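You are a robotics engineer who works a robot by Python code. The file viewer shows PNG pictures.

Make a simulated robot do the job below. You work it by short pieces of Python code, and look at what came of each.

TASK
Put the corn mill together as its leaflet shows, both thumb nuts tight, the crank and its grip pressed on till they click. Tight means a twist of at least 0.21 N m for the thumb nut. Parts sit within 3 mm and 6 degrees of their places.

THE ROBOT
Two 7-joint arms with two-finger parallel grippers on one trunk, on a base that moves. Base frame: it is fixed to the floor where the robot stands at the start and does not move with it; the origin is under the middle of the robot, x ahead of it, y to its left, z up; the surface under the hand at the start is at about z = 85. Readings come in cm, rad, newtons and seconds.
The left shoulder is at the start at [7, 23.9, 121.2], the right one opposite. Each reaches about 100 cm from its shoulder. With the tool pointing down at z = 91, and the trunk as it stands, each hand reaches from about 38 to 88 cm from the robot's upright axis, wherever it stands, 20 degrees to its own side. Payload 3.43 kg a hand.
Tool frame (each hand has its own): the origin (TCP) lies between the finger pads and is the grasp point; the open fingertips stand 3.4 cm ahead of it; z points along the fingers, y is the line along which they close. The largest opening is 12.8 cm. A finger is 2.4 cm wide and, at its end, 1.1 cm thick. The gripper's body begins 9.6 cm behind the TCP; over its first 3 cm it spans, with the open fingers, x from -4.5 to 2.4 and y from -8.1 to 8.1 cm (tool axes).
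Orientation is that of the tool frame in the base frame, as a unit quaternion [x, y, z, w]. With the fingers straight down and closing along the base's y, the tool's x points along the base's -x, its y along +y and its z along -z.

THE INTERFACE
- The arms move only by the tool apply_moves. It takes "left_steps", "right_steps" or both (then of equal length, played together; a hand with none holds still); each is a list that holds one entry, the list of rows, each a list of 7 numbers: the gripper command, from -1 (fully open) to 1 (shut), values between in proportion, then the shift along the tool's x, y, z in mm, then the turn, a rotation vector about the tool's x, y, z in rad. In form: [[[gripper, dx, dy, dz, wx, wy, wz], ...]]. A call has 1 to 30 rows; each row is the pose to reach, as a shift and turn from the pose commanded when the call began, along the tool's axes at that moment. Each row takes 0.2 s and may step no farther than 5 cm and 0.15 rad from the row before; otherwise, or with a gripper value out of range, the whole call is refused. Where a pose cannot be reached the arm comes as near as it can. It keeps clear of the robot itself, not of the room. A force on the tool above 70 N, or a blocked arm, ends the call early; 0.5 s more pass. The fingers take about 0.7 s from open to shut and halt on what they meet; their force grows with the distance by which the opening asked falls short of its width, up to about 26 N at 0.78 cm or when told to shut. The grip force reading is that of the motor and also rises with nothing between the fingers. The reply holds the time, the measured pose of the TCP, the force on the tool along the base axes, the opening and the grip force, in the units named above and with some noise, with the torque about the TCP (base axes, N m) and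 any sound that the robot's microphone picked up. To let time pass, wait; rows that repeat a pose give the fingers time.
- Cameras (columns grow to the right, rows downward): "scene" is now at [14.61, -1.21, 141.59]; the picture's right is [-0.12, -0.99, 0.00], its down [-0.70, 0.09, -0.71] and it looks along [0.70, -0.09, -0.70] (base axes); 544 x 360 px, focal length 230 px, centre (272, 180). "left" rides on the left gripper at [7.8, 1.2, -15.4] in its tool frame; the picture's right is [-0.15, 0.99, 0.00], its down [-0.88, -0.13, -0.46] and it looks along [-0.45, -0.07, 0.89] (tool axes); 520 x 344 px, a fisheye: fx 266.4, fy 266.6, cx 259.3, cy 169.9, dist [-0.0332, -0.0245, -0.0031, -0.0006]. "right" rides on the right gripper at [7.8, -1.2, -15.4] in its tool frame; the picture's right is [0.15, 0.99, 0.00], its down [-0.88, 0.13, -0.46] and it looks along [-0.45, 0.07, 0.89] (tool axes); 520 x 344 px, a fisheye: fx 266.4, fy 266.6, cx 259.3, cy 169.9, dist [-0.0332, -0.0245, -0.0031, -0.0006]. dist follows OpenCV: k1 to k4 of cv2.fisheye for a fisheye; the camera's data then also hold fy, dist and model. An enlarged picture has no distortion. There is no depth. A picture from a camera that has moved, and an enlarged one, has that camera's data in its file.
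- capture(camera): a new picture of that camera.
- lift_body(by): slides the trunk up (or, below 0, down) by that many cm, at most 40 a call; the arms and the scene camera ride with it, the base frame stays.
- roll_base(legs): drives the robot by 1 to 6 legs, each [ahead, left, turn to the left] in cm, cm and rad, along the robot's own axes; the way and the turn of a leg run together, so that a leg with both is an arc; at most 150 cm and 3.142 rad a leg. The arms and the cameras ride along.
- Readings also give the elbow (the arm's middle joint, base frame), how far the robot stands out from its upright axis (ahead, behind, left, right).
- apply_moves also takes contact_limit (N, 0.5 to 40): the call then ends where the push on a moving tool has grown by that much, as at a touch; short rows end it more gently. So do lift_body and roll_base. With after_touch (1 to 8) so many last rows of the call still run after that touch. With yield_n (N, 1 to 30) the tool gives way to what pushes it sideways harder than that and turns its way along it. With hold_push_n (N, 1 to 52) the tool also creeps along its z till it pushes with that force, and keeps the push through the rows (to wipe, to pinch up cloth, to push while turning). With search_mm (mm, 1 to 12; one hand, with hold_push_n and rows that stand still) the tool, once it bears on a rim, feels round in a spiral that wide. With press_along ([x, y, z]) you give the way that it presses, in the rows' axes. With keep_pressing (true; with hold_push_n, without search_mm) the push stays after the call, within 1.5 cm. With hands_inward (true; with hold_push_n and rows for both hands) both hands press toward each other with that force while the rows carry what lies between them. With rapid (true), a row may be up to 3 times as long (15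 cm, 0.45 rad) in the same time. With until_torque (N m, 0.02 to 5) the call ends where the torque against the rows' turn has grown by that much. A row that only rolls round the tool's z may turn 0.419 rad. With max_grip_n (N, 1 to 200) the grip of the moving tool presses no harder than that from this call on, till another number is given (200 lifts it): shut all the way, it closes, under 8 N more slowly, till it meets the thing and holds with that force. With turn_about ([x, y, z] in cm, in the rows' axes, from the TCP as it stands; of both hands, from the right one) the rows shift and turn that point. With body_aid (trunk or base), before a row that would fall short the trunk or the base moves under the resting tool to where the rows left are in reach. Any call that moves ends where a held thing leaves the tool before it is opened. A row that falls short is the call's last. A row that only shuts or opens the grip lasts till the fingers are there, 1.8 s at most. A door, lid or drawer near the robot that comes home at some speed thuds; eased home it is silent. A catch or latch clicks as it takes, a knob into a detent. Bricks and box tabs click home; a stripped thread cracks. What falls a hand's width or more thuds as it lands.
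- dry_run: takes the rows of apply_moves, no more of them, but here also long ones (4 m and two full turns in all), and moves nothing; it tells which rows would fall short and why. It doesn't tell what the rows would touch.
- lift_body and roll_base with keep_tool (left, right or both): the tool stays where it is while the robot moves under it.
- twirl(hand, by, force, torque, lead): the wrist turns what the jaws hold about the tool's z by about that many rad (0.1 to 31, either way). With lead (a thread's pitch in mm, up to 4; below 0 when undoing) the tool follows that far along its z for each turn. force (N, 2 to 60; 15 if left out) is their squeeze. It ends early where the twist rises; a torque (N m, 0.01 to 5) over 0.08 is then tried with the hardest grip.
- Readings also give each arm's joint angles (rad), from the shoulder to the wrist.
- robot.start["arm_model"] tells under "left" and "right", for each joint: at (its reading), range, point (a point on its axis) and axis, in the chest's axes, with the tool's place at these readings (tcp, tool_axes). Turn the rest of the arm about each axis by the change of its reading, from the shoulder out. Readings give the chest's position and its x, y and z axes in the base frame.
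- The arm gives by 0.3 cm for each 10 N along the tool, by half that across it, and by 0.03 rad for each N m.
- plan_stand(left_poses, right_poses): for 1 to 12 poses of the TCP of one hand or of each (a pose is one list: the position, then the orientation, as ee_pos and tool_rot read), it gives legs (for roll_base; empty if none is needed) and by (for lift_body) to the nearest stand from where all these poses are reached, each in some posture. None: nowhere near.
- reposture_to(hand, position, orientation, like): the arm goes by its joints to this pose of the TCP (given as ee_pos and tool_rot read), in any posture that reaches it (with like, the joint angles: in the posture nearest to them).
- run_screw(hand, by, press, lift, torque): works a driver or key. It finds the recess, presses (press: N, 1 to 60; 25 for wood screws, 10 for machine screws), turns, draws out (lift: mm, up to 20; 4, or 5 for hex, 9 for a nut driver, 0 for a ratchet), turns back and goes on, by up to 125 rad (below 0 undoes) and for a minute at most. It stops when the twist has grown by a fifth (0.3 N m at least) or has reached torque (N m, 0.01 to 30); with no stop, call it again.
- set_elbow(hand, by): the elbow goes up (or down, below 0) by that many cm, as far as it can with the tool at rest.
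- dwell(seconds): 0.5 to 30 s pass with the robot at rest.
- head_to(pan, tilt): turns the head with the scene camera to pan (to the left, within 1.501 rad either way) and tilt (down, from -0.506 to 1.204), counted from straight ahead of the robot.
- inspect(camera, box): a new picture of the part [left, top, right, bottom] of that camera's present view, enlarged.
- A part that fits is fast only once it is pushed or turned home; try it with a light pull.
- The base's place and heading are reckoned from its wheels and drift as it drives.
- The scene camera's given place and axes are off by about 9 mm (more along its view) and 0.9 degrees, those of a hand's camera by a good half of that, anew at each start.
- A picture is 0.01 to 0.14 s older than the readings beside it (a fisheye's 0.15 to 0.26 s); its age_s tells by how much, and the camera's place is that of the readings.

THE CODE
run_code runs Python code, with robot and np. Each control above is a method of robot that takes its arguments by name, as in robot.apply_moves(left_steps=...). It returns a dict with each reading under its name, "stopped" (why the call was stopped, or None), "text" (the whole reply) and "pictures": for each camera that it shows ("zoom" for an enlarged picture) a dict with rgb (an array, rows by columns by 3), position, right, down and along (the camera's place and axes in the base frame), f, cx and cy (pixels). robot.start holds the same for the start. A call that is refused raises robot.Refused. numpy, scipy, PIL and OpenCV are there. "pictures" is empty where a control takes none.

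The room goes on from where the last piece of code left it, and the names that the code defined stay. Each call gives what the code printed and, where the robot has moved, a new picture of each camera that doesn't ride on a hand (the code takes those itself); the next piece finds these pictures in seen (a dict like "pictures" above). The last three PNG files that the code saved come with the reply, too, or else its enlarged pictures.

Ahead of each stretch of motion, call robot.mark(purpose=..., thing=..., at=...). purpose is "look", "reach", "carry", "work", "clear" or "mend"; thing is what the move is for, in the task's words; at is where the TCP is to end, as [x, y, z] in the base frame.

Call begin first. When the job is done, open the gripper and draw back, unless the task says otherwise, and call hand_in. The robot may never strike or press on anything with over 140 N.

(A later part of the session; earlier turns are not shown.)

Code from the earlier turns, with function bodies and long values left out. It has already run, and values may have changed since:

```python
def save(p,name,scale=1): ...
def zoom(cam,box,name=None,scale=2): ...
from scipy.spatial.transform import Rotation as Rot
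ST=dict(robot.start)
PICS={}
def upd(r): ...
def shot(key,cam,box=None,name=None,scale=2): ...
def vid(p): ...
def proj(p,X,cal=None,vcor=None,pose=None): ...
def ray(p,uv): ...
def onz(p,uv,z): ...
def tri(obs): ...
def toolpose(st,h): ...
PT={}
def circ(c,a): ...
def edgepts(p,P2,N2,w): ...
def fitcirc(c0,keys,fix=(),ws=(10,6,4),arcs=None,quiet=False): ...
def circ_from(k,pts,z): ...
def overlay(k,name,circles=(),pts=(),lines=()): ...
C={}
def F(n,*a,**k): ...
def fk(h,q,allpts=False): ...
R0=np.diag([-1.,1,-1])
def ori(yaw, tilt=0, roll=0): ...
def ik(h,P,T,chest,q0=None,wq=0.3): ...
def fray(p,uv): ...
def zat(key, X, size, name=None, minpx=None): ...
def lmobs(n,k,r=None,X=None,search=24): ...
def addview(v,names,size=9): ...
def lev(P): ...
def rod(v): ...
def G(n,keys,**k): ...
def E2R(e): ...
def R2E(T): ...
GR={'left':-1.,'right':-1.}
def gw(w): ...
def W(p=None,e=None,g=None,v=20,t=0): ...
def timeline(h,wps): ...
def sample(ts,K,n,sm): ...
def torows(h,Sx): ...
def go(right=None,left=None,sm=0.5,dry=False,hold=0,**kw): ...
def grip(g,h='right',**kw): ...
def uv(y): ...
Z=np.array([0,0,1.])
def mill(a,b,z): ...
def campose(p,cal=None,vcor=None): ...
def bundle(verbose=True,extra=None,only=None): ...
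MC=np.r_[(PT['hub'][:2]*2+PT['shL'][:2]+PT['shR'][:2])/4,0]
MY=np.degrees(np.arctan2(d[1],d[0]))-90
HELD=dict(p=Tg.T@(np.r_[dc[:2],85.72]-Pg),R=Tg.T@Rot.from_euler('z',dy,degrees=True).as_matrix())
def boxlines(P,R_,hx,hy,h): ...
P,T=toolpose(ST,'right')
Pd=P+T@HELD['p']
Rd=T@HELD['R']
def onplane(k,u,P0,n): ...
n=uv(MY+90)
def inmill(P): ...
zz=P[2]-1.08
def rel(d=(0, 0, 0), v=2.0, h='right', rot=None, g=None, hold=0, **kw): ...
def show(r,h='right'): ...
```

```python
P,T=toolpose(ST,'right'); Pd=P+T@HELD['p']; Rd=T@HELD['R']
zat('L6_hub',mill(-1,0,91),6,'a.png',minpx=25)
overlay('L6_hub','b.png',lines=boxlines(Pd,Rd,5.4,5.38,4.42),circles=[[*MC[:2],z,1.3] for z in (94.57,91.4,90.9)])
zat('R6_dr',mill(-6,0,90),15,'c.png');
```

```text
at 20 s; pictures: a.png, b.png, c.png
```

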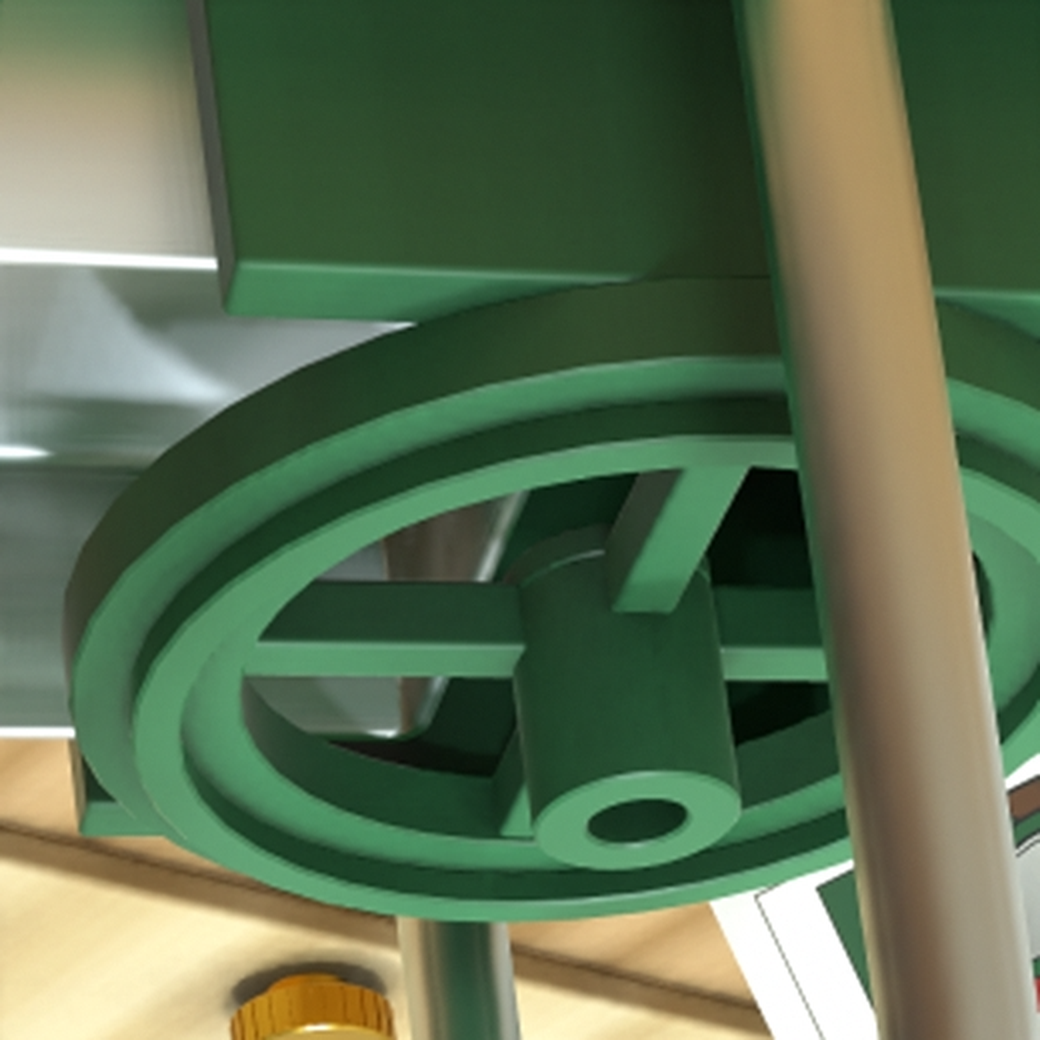

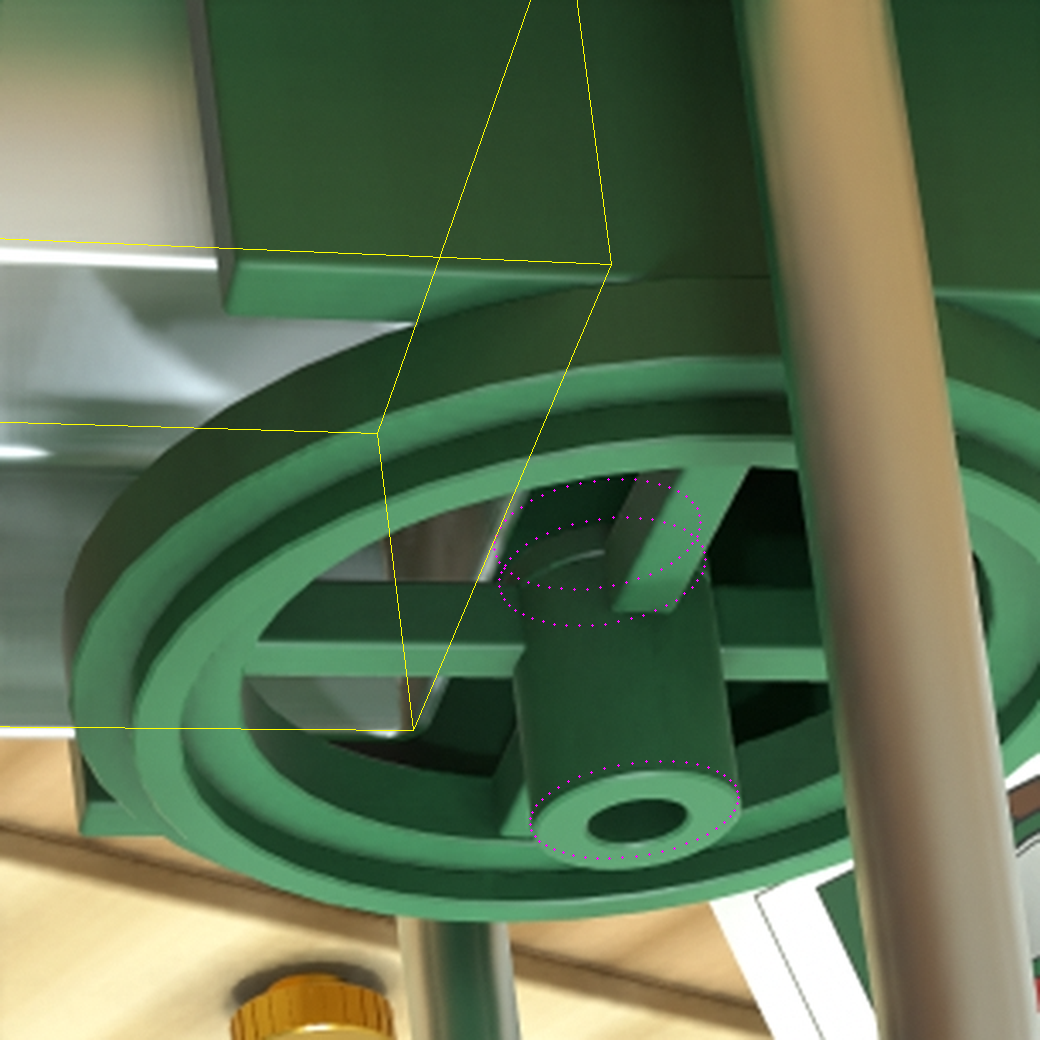

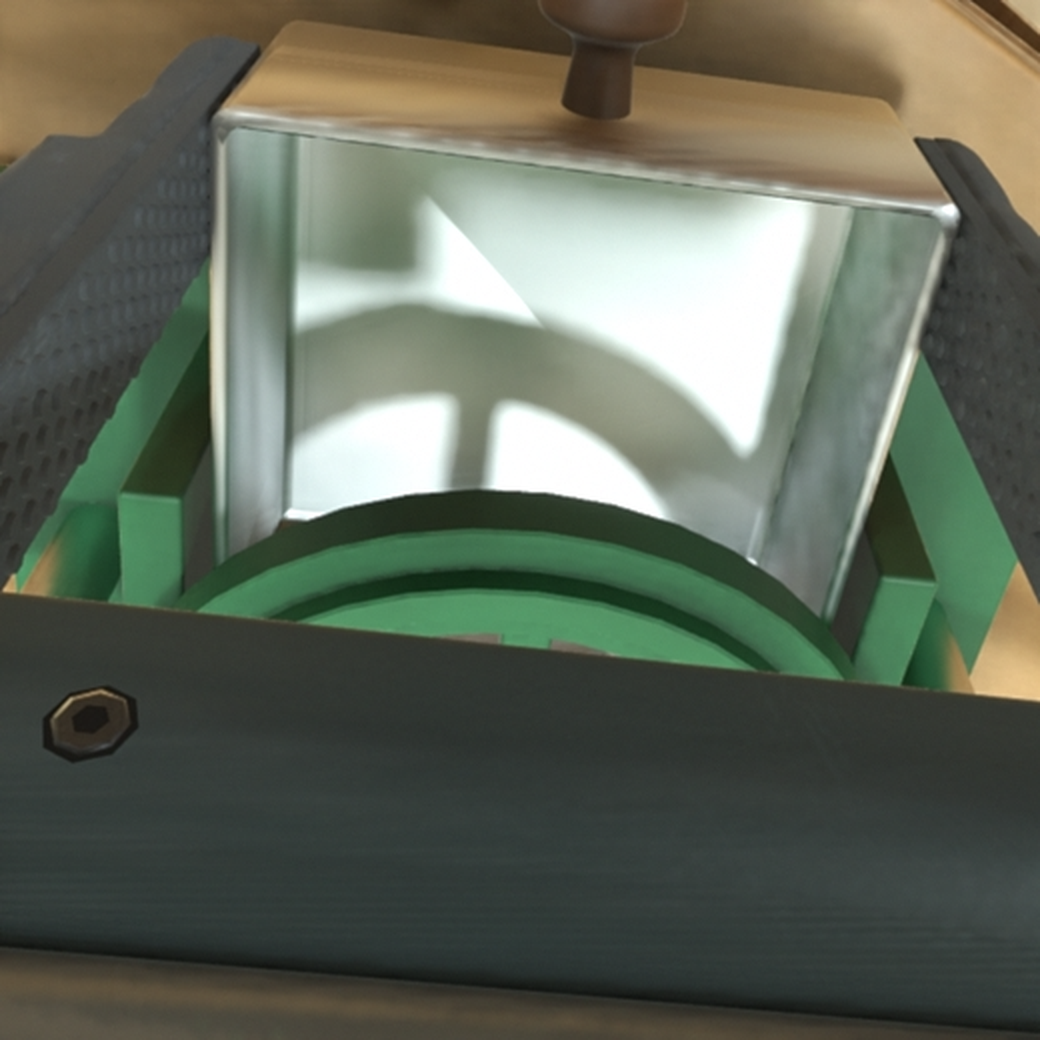

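```python
print('back wall',[inmill(onz('L0_ring',u,PT['wLFo'][2])) for u in[(230,868),(893,731),(240,904),(900,765)]])
r=rel(2.8*uv(MY)+0.08*Z,v=2.5,contact_limit=6)
if not r['stopped']:
    P,T=toolpose(ST,'right'); a0=inmill(P)[0]+4.12; print('drawer centre a',a0)
    kn=mill(a0-7.38,0,88.8); Tk=ori(MY,20); Pk=kn-2.3*Tk[:,2]-0.3*uv(MY)
    robot.mark(purpose='reach',thing='drawer knob',at=list(map(float,Pk)))
    grip(-1.0)
    go([W(Pk,(MY,20),v=8)],sm=0.3)
    zat('L7_dr',mill(-7,0,89),14,'a.png'); zat('R7_dr',mill(-8,0,89),17,'b.png')
```

```text
back wall [array([ 5.629, -5.527, 91.548]), array([ 5.712,  5.562, 91.548]), array([ 6.389, -5.561, 91.548]), array([ 6.401,  5.562, 91.548])]
t 21.8 stopped: None
right [64.17 12.1  90.89] ypr [ 5.84 -0.23  0.01] F [0.5, -0.3, 0.4] T [0.02, 0.05, 0.03] w 10.78 26.0 q [ 1.18  0.21 -1.63  1.7  -1.97  1.49 -1.72]
   mill [-7.863  0.018 90.89 ]
drawer centre a -3.7431375459421377
t 22.4 stopped: None
right [64.22 12.1  90.95] ypr [ 5.84 -0.23  0.01] F [-0.6, 0.0, 0.4] T [-0.01, -0.01, -0.05] w 12.8 0.0 q [ 1.18  0.2  -1.63  1.7  -1.97  1.49 -1.73]
{'right_mean force': [-0.03, -0.45, -0.37]}
t 23.8 stopped: None
right [59.91 11.68 91.03] ypr [ 6.24 20.32  0.28] F [-0.9, -0.4, -0.6] T [0.0, 0.03, -0.02] w 12.8 0.1 q [ 1.15  0.23 -1.77  2.03 -2.42  1.57 -1.38]
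at 24 s; pictures: scene, a.png, b.png
```

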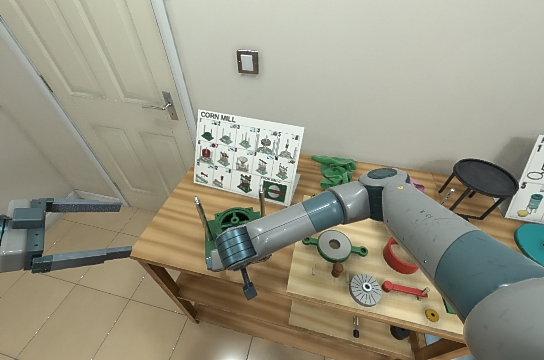

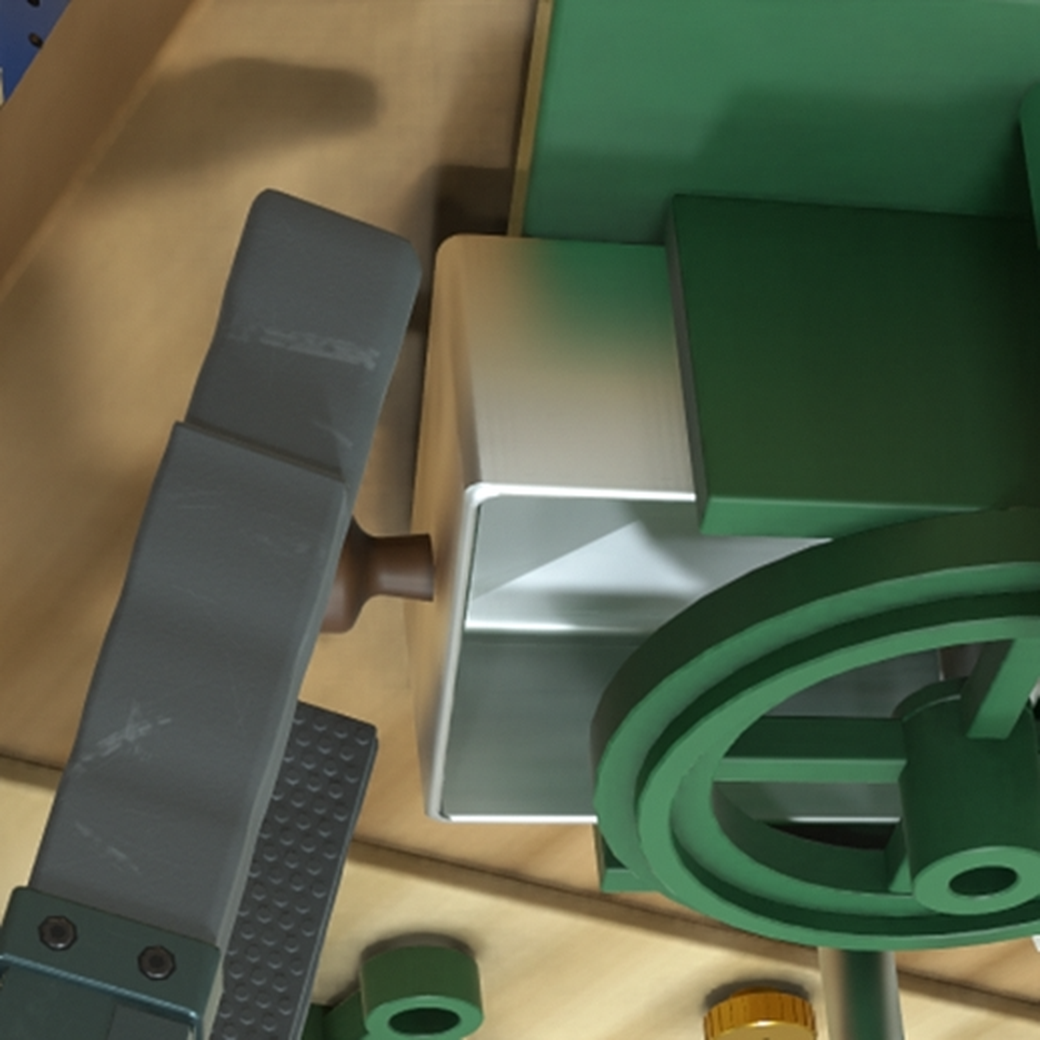

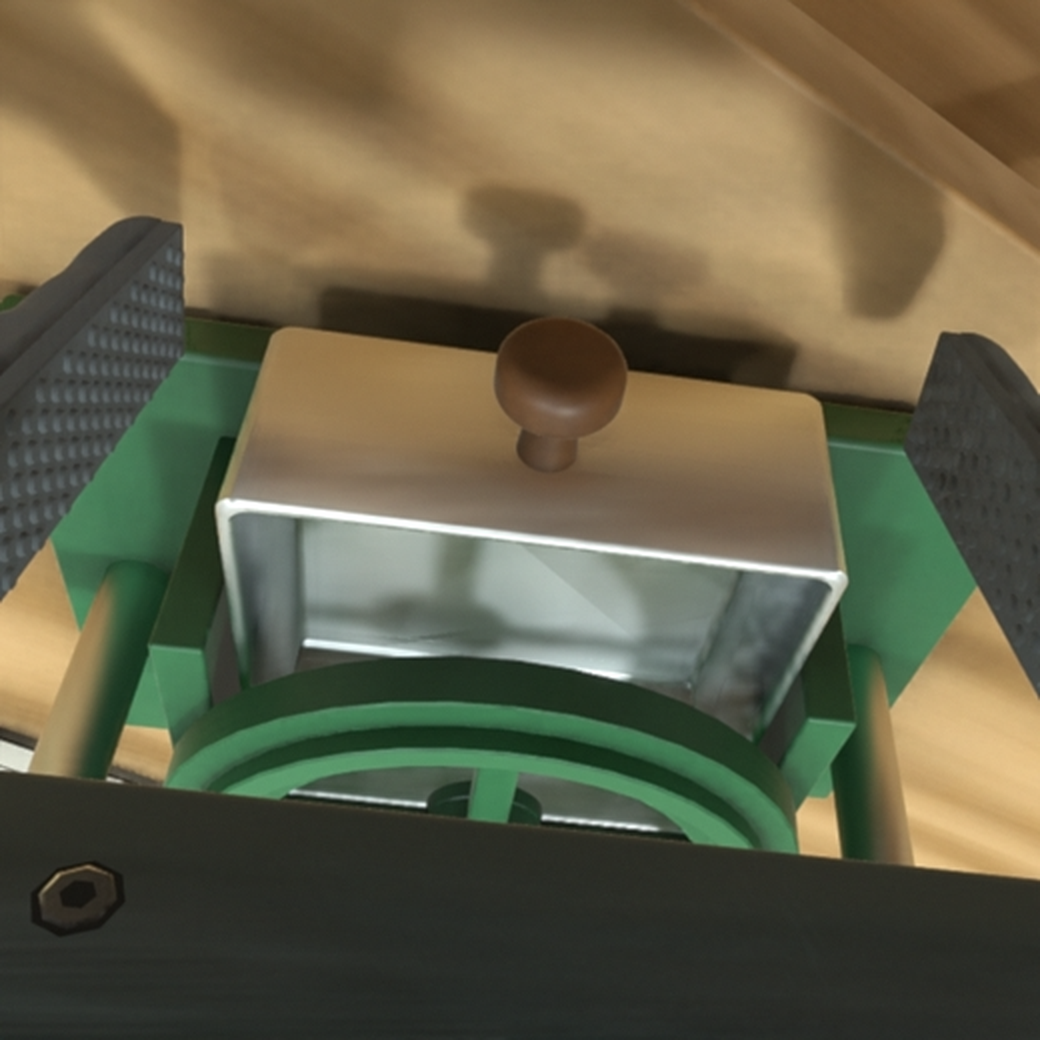

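```python
zw=PT['wLFo'][2]
wm=np.array([inmill(onz('R7_dr',u,zw)) for u in[(150,646),(205,649),(808,720),(853,723)]]); print(wm,[inmill(PT[k]) for k in('wRFo','wRFi','wLFi','wLFo')])
dm=np.array([inmill(onz('R7_dr',u,zw-0.78)) for u in[(216,505),(400,519),(700,557),(848,581)]]); print(dm)
robot.mark(purpose='work',thing='drawer',at=list(map(float,Pk+3.75*uv(MY))))
grip(1.0,max_grip_n=12)
r=rel(3.75*uv(MY),v=2.0,contact_limit=5)
zat('L8_dr',mill(-2,0,90),16,'a.png'); zat('R8_dr',mill(-5,0,90),17,'b.png');
```

```text
[[-5.444 -6.6   91.548]
 [-5.559 -5.595 91.548]
 [-5.44   5.805 91.548]
 [-5.518  6.67  91.548]] [array([-5.775, -6.538, 91.548]), array([-5.747, -5.657, 91.549]), array([-5.808,  5.745, 91.551]), array([-5.778,  6.57 , 91.548])]
[[-8.936 -5.312 90.768]
 [-9.174 -2.263 90.768]
 [-9.144  2.852 90.768]
 [-8.978  5.512 90.768]]
t 29.4 stopped: None
right [59.8  11.58 91.08] ypr [ 6.26 19.97  0.18] F [0.7, 0.1, 0.4] T [0.12, -0.01, 0.0] w 2.16 8.4 q [ 1.15  0.23 -1.77  2.03 -2.42  1.57 -1.38]
{'right_mean force': [-0.02, 0.01, 0.03]}
t 31.9 stopped: None
right [63.57 11.96 91.03] ypr [ 6.42 20.3  -0.1 ] F [-1.0, -0.3, 0.1] T [-0.04, 0.05, -0.02] w 2.13 10.3 q [ 1.18  0.23 -1.76  1.94 -2.39  1.5  -1.45]
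   mill [-8.475 -0.058 91.03 ]
at 32 s; pictures: scene, a.png, b.png
```

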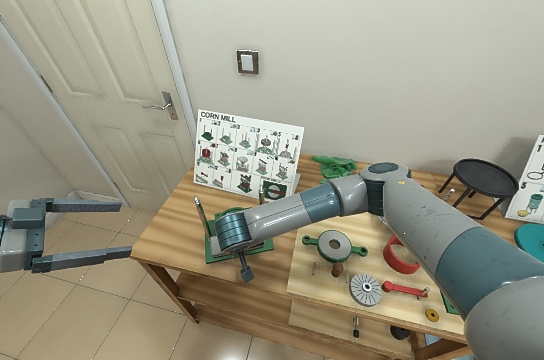

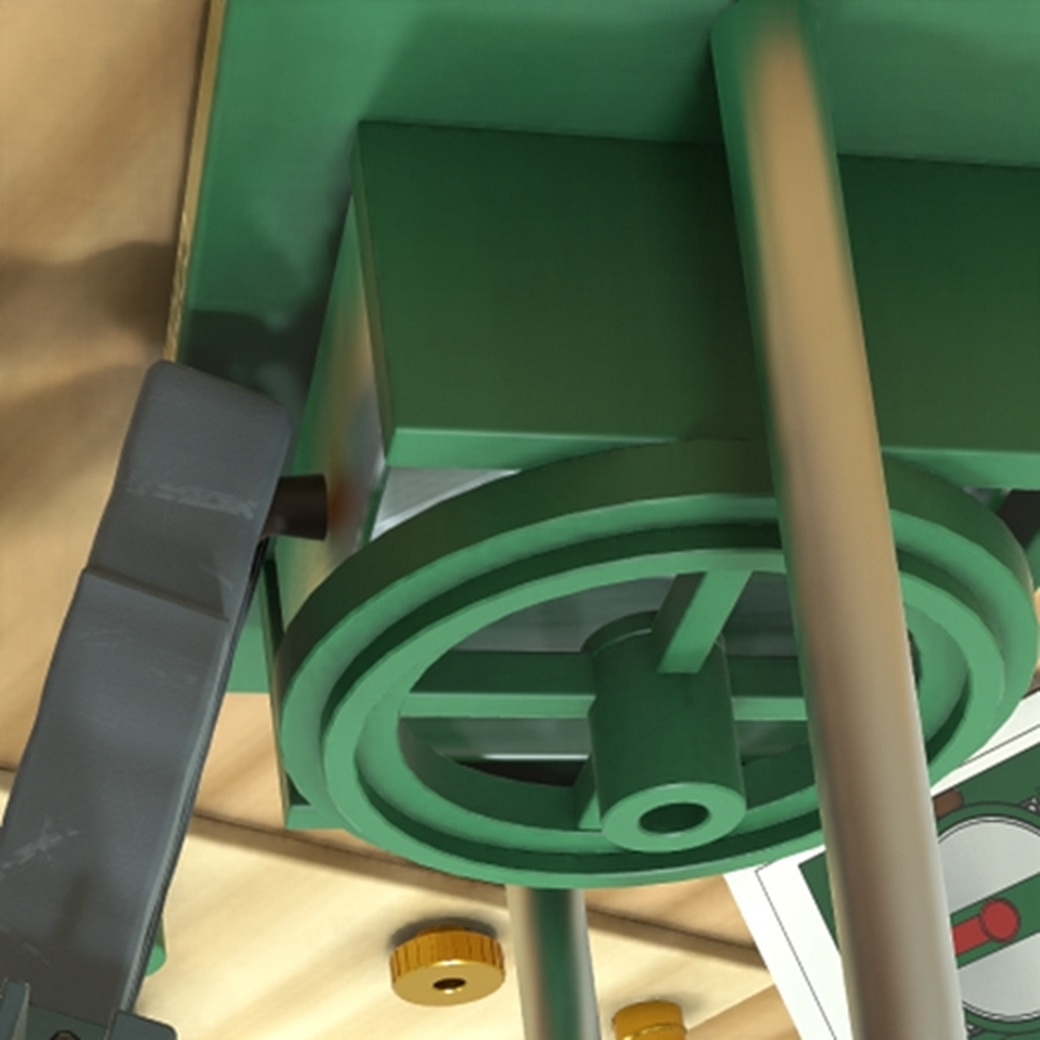

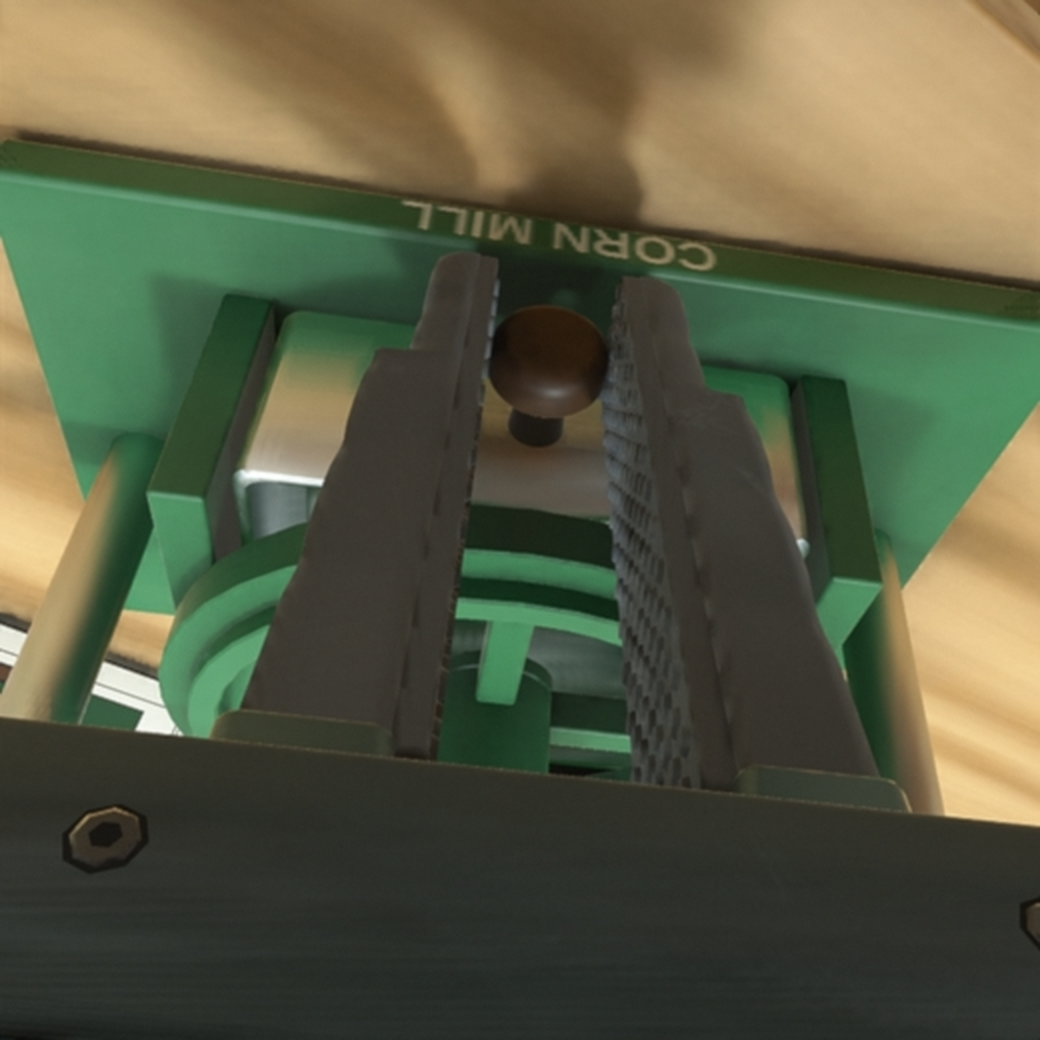

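```python
print('L wall',[inmill(onz('L8_dr',u,zw+.1)) for u in[(396,428),(386,464),(288,828)]],inmill(onz('L8_dr',(360,122),zw-5.1)))
print('L drawer top',[inmill(onz('L8_dr',u,zw-.7)) for u in[(383,482),(363,540)]],'bottom',[inmill(onz('L8_dr',u,zw-5.0)) for u in[(347,220),(310,385)]])
print('R wall',[inmill(onz('R8_dr',u,zw+.1)) for u in[(148,492),(204,498),(833,578),(880,584)]])
print('R drawer',[inmill(onz('R8_dr',u,zw-.7)) for u in[(234,478),(270,472),(320,478),(809,547)]])
addview('L8',['hub'],size=8)
zat('L8_leaf',onz('S2_mill',(912,170),90.2),12,'a.png',minpx=30)
zat('S8_back',mill(3,0,91),14,'b.png');
```

```text
L wall [array([-5.746,  6.558, 91.648]), array([-5.745,  5.632, 91.648]), array([-5.676, -6.621, 91.648])] [-5.697  6.428 86.448]
L drawer top [array([-5.417,  3.898, 90.848]), array([-5.48 ,  2.226, 90.848])] bottom [array([-5.592,  4.328, 86.548]), array([-5.597, -0.01 , 86.548])]
R wall [array([-5.643, -6.607, 91.648]), array([-5.675, -5.657, 91.648]), array([-5.656,  5.507, 91.648]), array([-5.654,  6.384, 91.648])]
R drawer [array([-5.263, -5.386, 90.848]), array([-5.579, -4.726, 90.848]), array([-5.592, -3.839, 90.848]), array([-5.406,  5.235, 90.848])]
L8_hub shift [2.7 6.2] q 1.00 px/cm 61
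at 32 s; pictures: a.png, b.png
```

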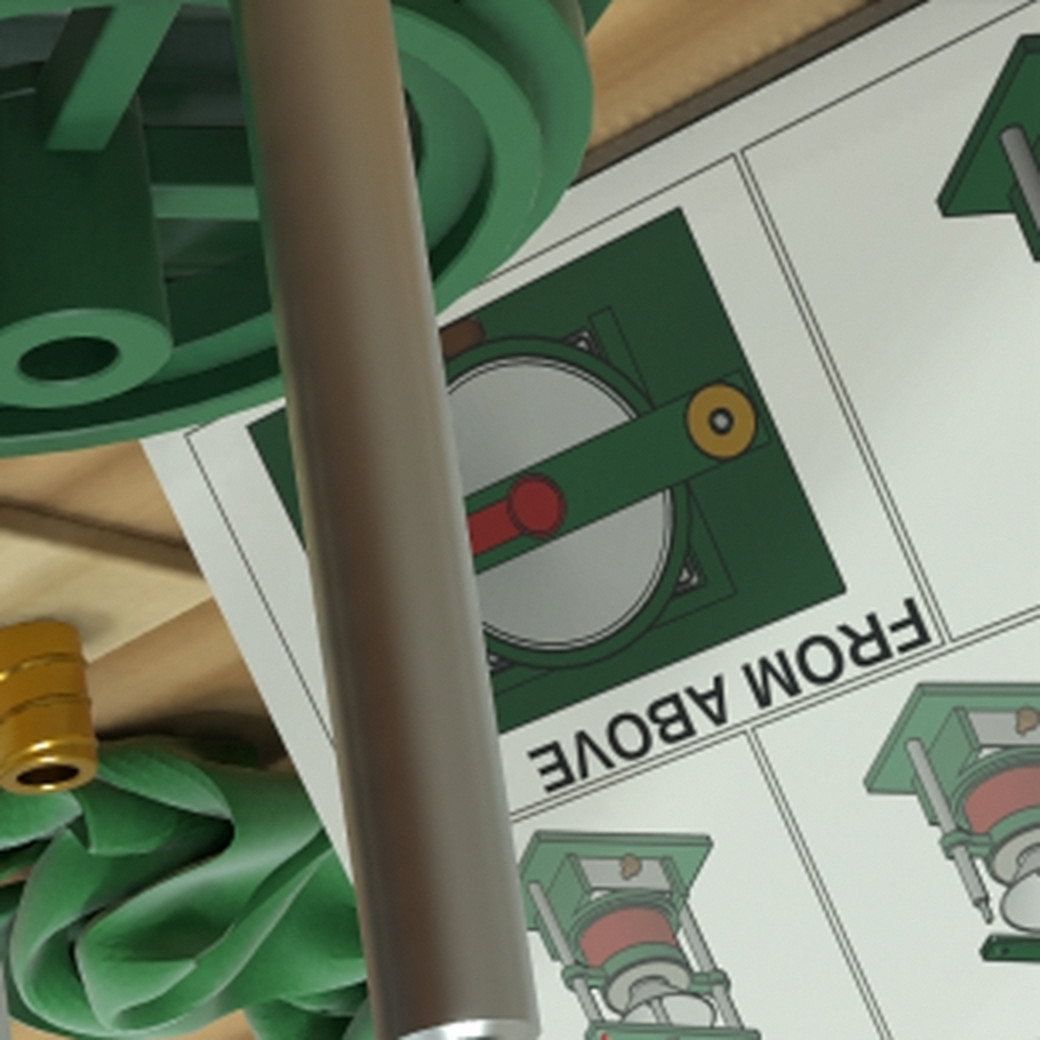

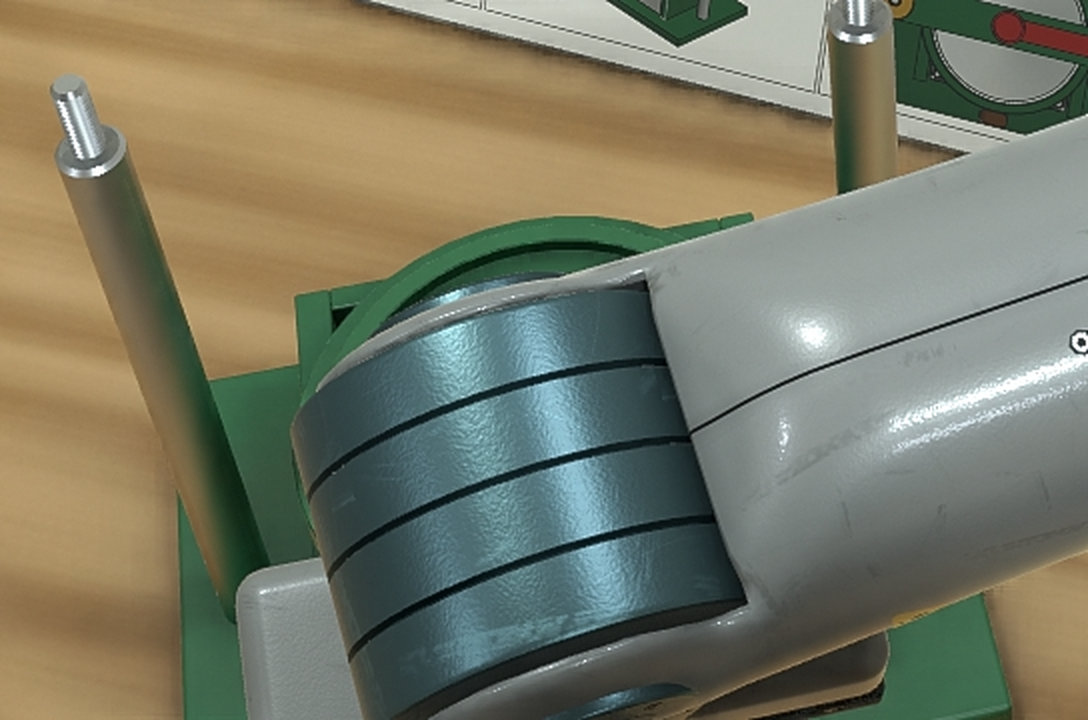

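```python
r=rel(0.17*uv(MY),v=0.5,contact_limit=4)
zat('L9_dr',mill(-5,0,89),8,'a.png',minpx=30); zat('R9_dr',mill(-5,0,90),17,'b.png');
def H(n,keys,**k): return F(n,C[n],[x for x in keys if x in PICS],**k)
H('collar',['L0_shaft','S0_hopper','S1_shaft','S2_shaft'],ws=(5,3)); print(PT['shaftT'])
p=PICS['S2_shaft']; print('shaft dia',np.linalg.norm(onz('S2_shaft',(766,146),105.1)-onz('S2_shaft',(710,125),105.1)))
```

```text
t 32.7 stopped: None
right [63.62 12.1  91.07] ypr [ 6.42 20.3  -0.1 ] F [-0.7, 0.5, 0.0] T [0.0, 0.04, -0.01] w 2.13 9.5 q [ 1.18  0.23 -1.76  1.94 -2.39  1.5  -1.45]
   mill [-8.41   0.076 91.07 ]
collar circle [ 67.249 -52.263  89.319   1.405] med res 0.35 inl 228 / 254
[ 67.239 -52.19  105.276]
shaft dia 1.2066575041796974
at 33 s; pictures: scene, a.png, b.png
```

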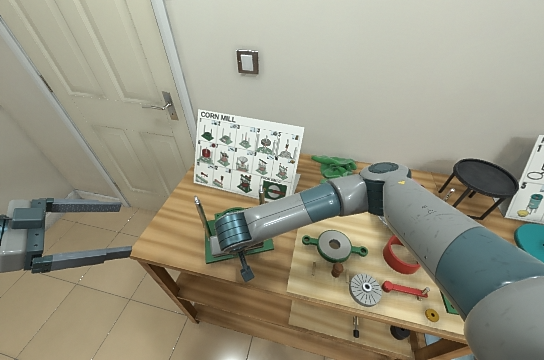

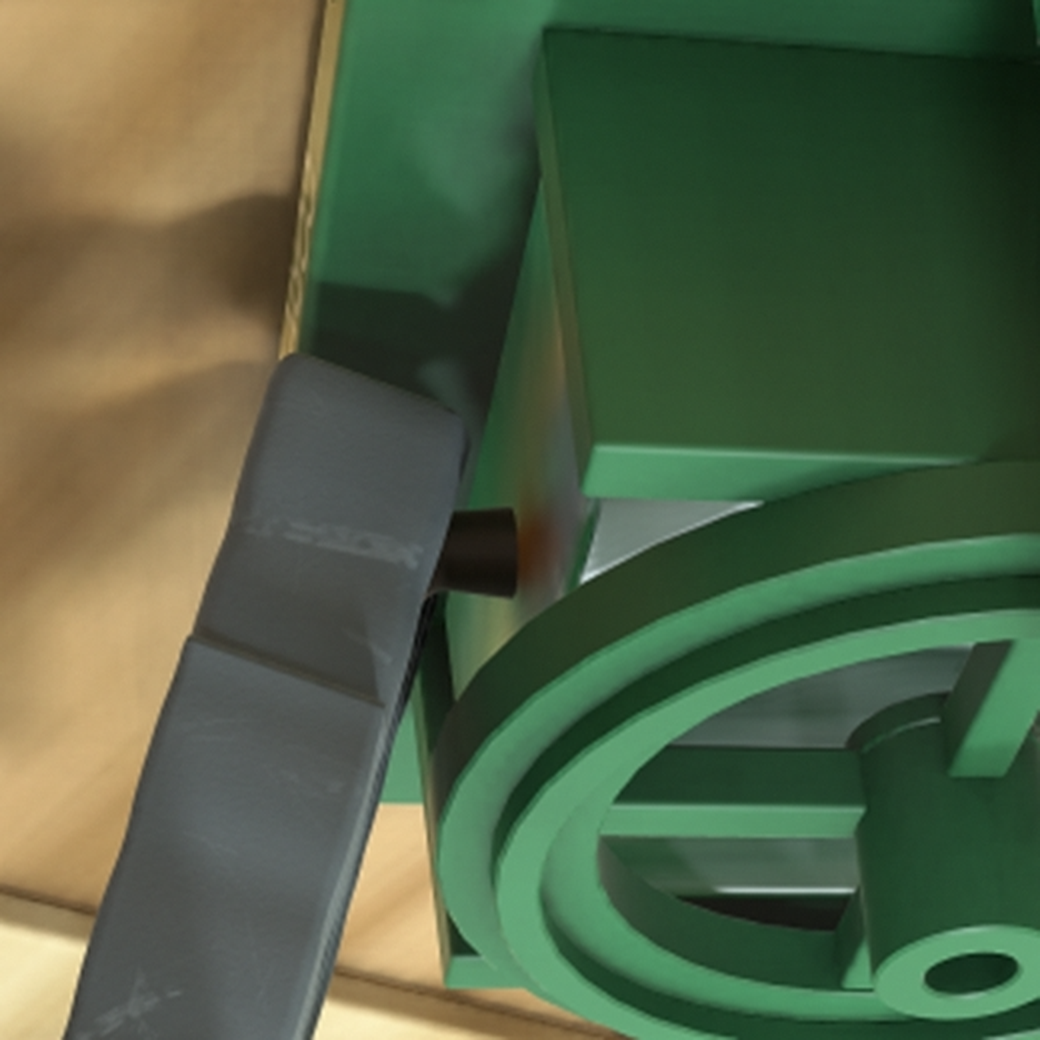

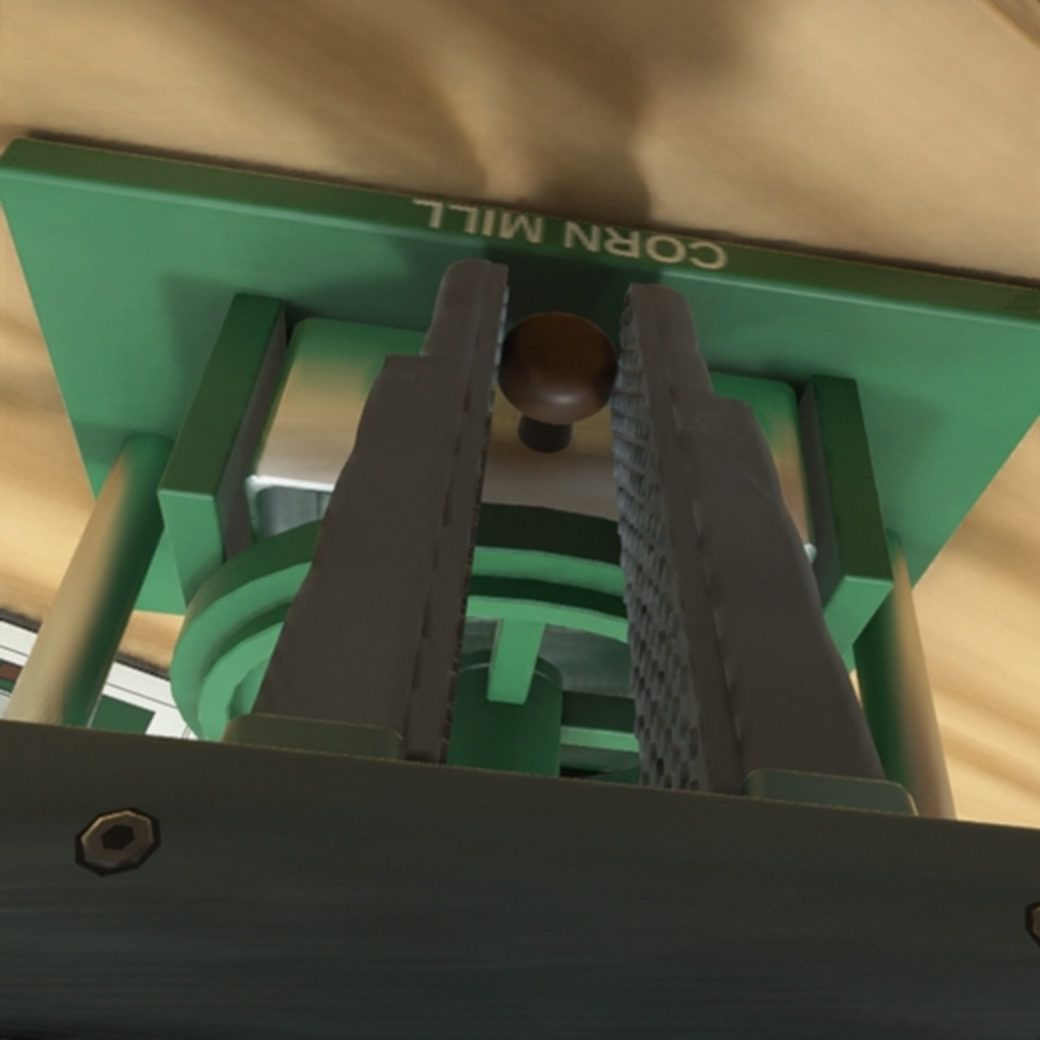

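```python
sg=np.array([67.24,-52.22,103.4])
robot.mark(purpose='clear',thing='drawer',at=[60.5,11.5,97.0])
grip(gw(4.5),max_grip_n=200)
robot.mark(purpose='reach',thing='shaft',at=list(map(float,sg)))
wr=[W([60.5,11.5,97],v=14),W([61.5,-8,107],(-3,10)),W(sg+8*Z,(-20,0)),W(sg,v=8)]
go(wr,dry=True); go(wr)
print(ST['left_ee_pos'])
zat('R10_sh',sg-4*Z,12,'a.png'); zat('S10_sh',sg-5*Z,22,'b.png'); zat('L10_sh',sg-5*Z,22,'c.png');
```

```text
t 33.2 stopped: None
right [63.8  12.05 91.14] ypr [ 6.42 20.18 -0.09] F [-0.8, -0.8, -0.4] T [0.0, 0.01, 0.0] w 4.52 0.0 q [ 1.18  0.23 -1.75  1.93 -2.38  1.5  -1.46]
{'right_mean force': [-0.41, 0.22, -0.3]}
27 rows: every row is in reach
t 39.1 stopped: None
right [ 66.99 -52.43 102.92] ypr [-19.92  -0.15   0.21] F [0.0, 0.6, -0.3] T [0.03, -0.02, -0.01] w 4.52 0.0 q [ 1.34  1.32 -1.5   1.53 -1.62  1.42 -2.58]
[59.94, 37.85, 113.15]
at 39 s; pictures: scene, a.png, b.png, c.png
```

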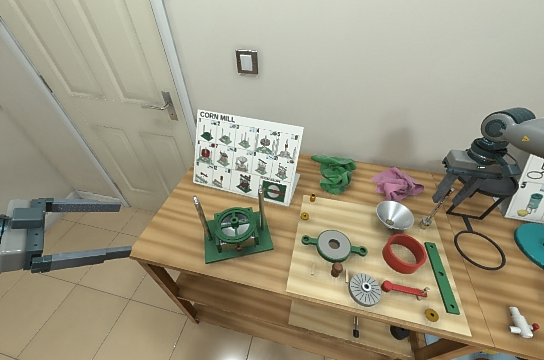

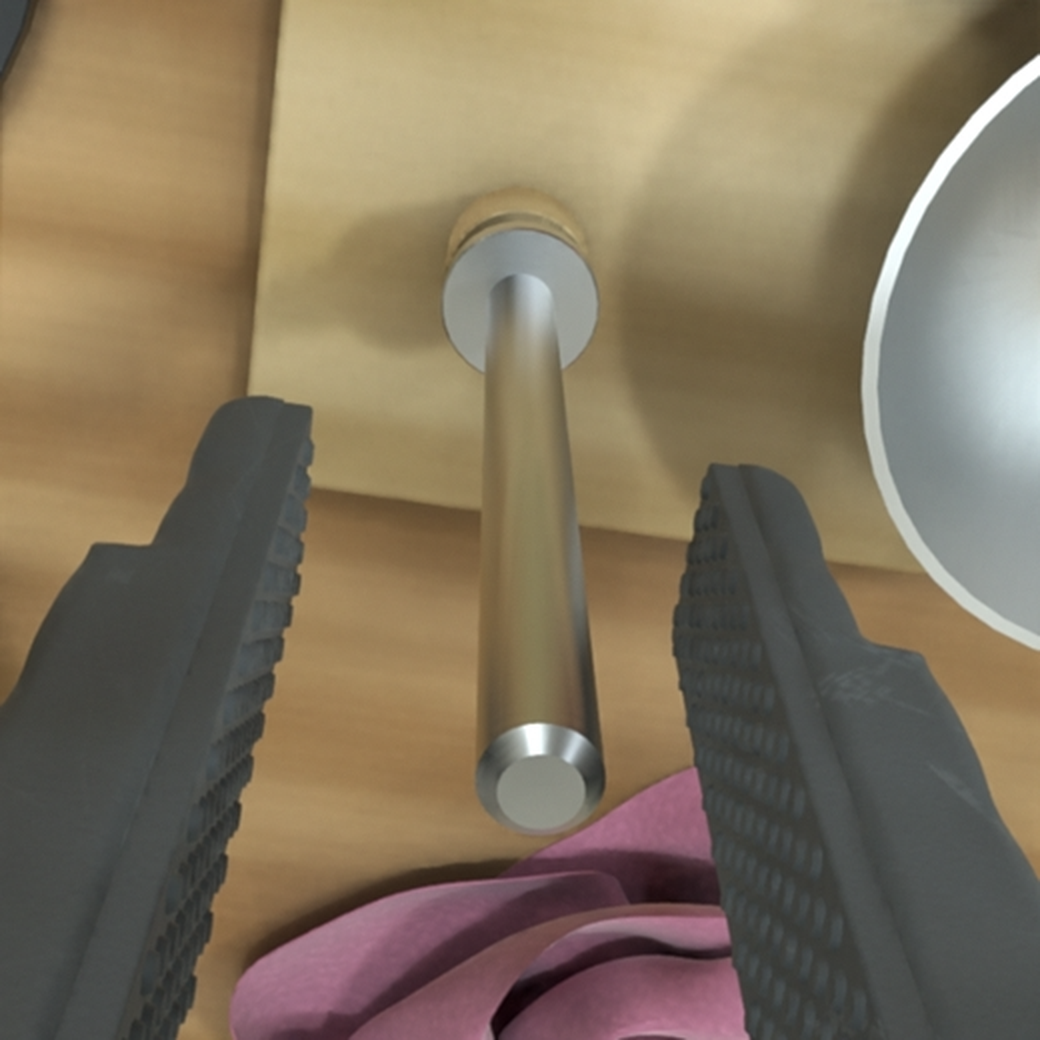

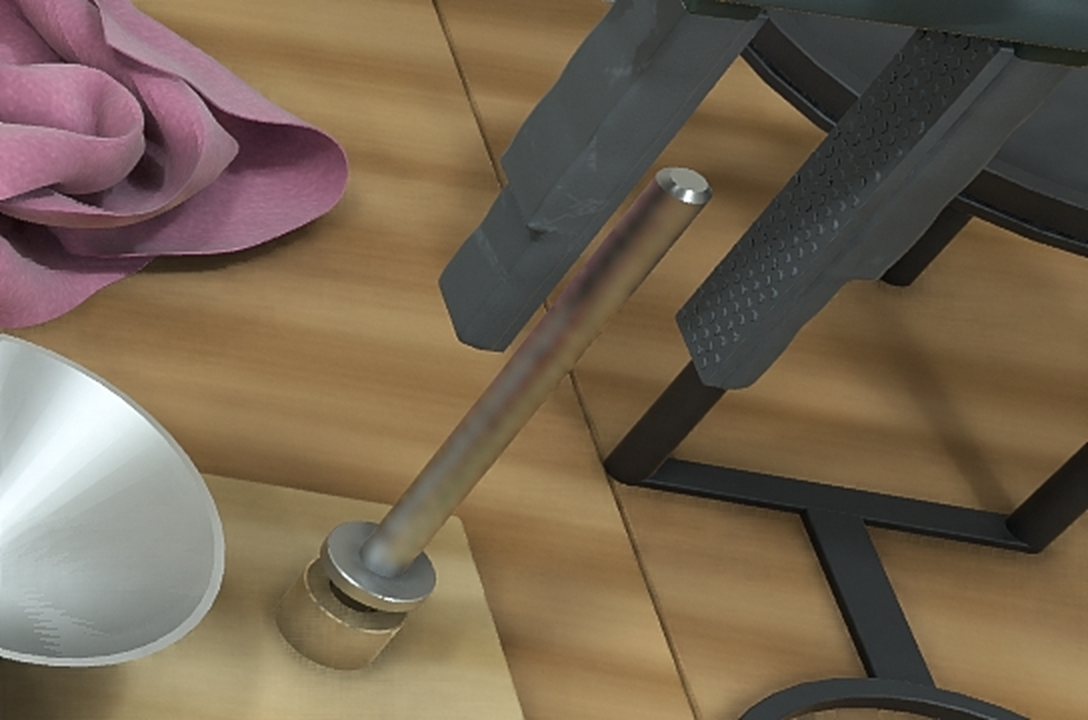

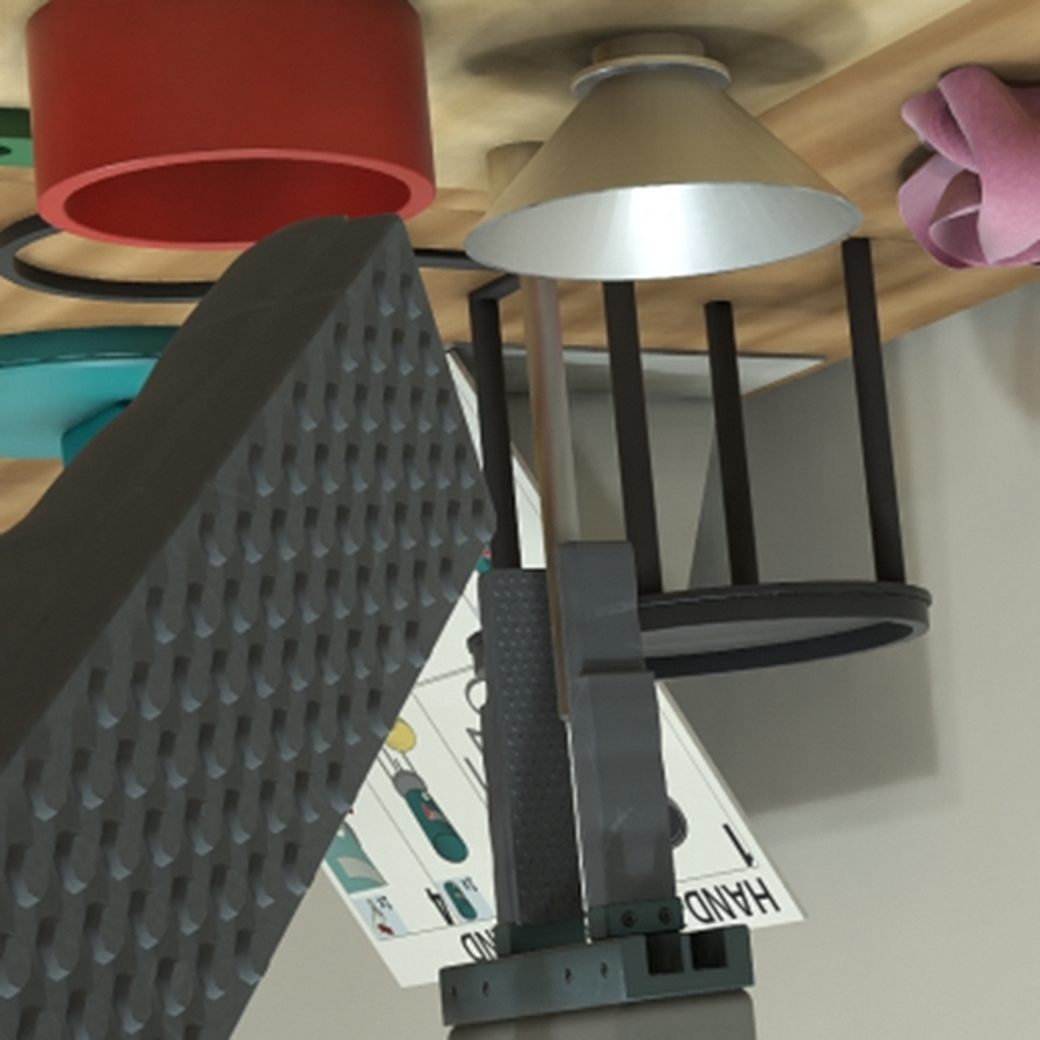

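```python
seq=[(R2E(Rot.from_quat([-0.001,1,0.001,-0.001]).as_matrix()),(-19.95,0,0)),((-19.58,.15,-.21),(-19.736,0,0)),((-20.04,-.13,.09),(6.075,0,0)),((5.96,.34,-.13),(5.975,.3,0)),((5.84,-.23,.01),(6.075,20,0)),((6.42,20.18,-.09),(-20,0,0))]
Rc=R0.copy()
for m,t in seq:
    E=Rc@E2R(m).T; Rc=E@E2R(t); print('cmd',R2E(Rc).round(2))
d=sg-np.array([63.8,12.05,91.14]); print('predicted err',E@d-d,'actual',np.array(ST['right_ee_pos'])-sg)
P,T=toolpose(ST,'right')
top=fitcirc([*onz('R10_sh',(541,792),105.3),0.4],['R10_sh'],fix=(2,),ws=(5,3)); colr=fitcirc([*onz('R10_sh',(521,304),89.35),1.4],['R10_sh'],fix=(3,),ws=(5,3))
print(T.T@(top[:3]-P),T.T@(colr[:3]-P))
print(fitcirc([*onz('R10_sh',(540,779),105.1),0.6],['R10_sh'],fix=(2,),ws=(5,3)))
addview('S10',['hub','stone','upL','barN']); addview('L10',['hub','upC'],size=8)
print(ST['chest position'],ST['chest axes'])
zat('S10_dr',mill(0,0,90),18,'a.png');
```

```text
cmd [-20.06   0.15  -0.07]
cmd [-20.22  -0.     0.14]
cmd [ 5.89  0.14 -0.01]
cmd [5.91 0.1  0.12]
cmd [ 6.1  20.33  0.12]
cmd [-20.24   0.05   0.24]
predicted err [-0.3   -0.058 -0.227] actual [-0.25 -0.21 -0.48]
circle [ 67.204 -52.081 105.3     0.397] med res 0.04 inl 70 / 70
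circle [ 67.514 -52.129  88.444   1.4  ] med res 0.35 inl 51 / 56
[-0.076  0.41  -2.379] [-0.428  0.409 14.477]
circle [ 67.202 -52.081 105.1     0.597] med res 0.16 inl 71 / 72
[ 67.202 -52.081 105.1     0.597]
S10_hub shift [-0.9 -0.8] q 1.00 px/cm 36
S10_stone shift [-2.  -0.9] q 0.93 px/cm 36
S10_upL shift [-1.4 -0.8] q 0.98 px/cm 34
S10_barN shift [-2.1 -1. ] q 1.00 px/cm 32
L10_hub shift [15.7  3. ] q 1.00 px/cm 61
L10_upC shift [13.1  2.3] q 1.00 px/cm 38
[13.26, 8.11, 134.96] [[1.0, 0.0013, -0.0026], [-0.0013, 1.0, 0.0003], [0.0026, -0.0003, 1.0]]
at 39 s; pictures: a.png
```

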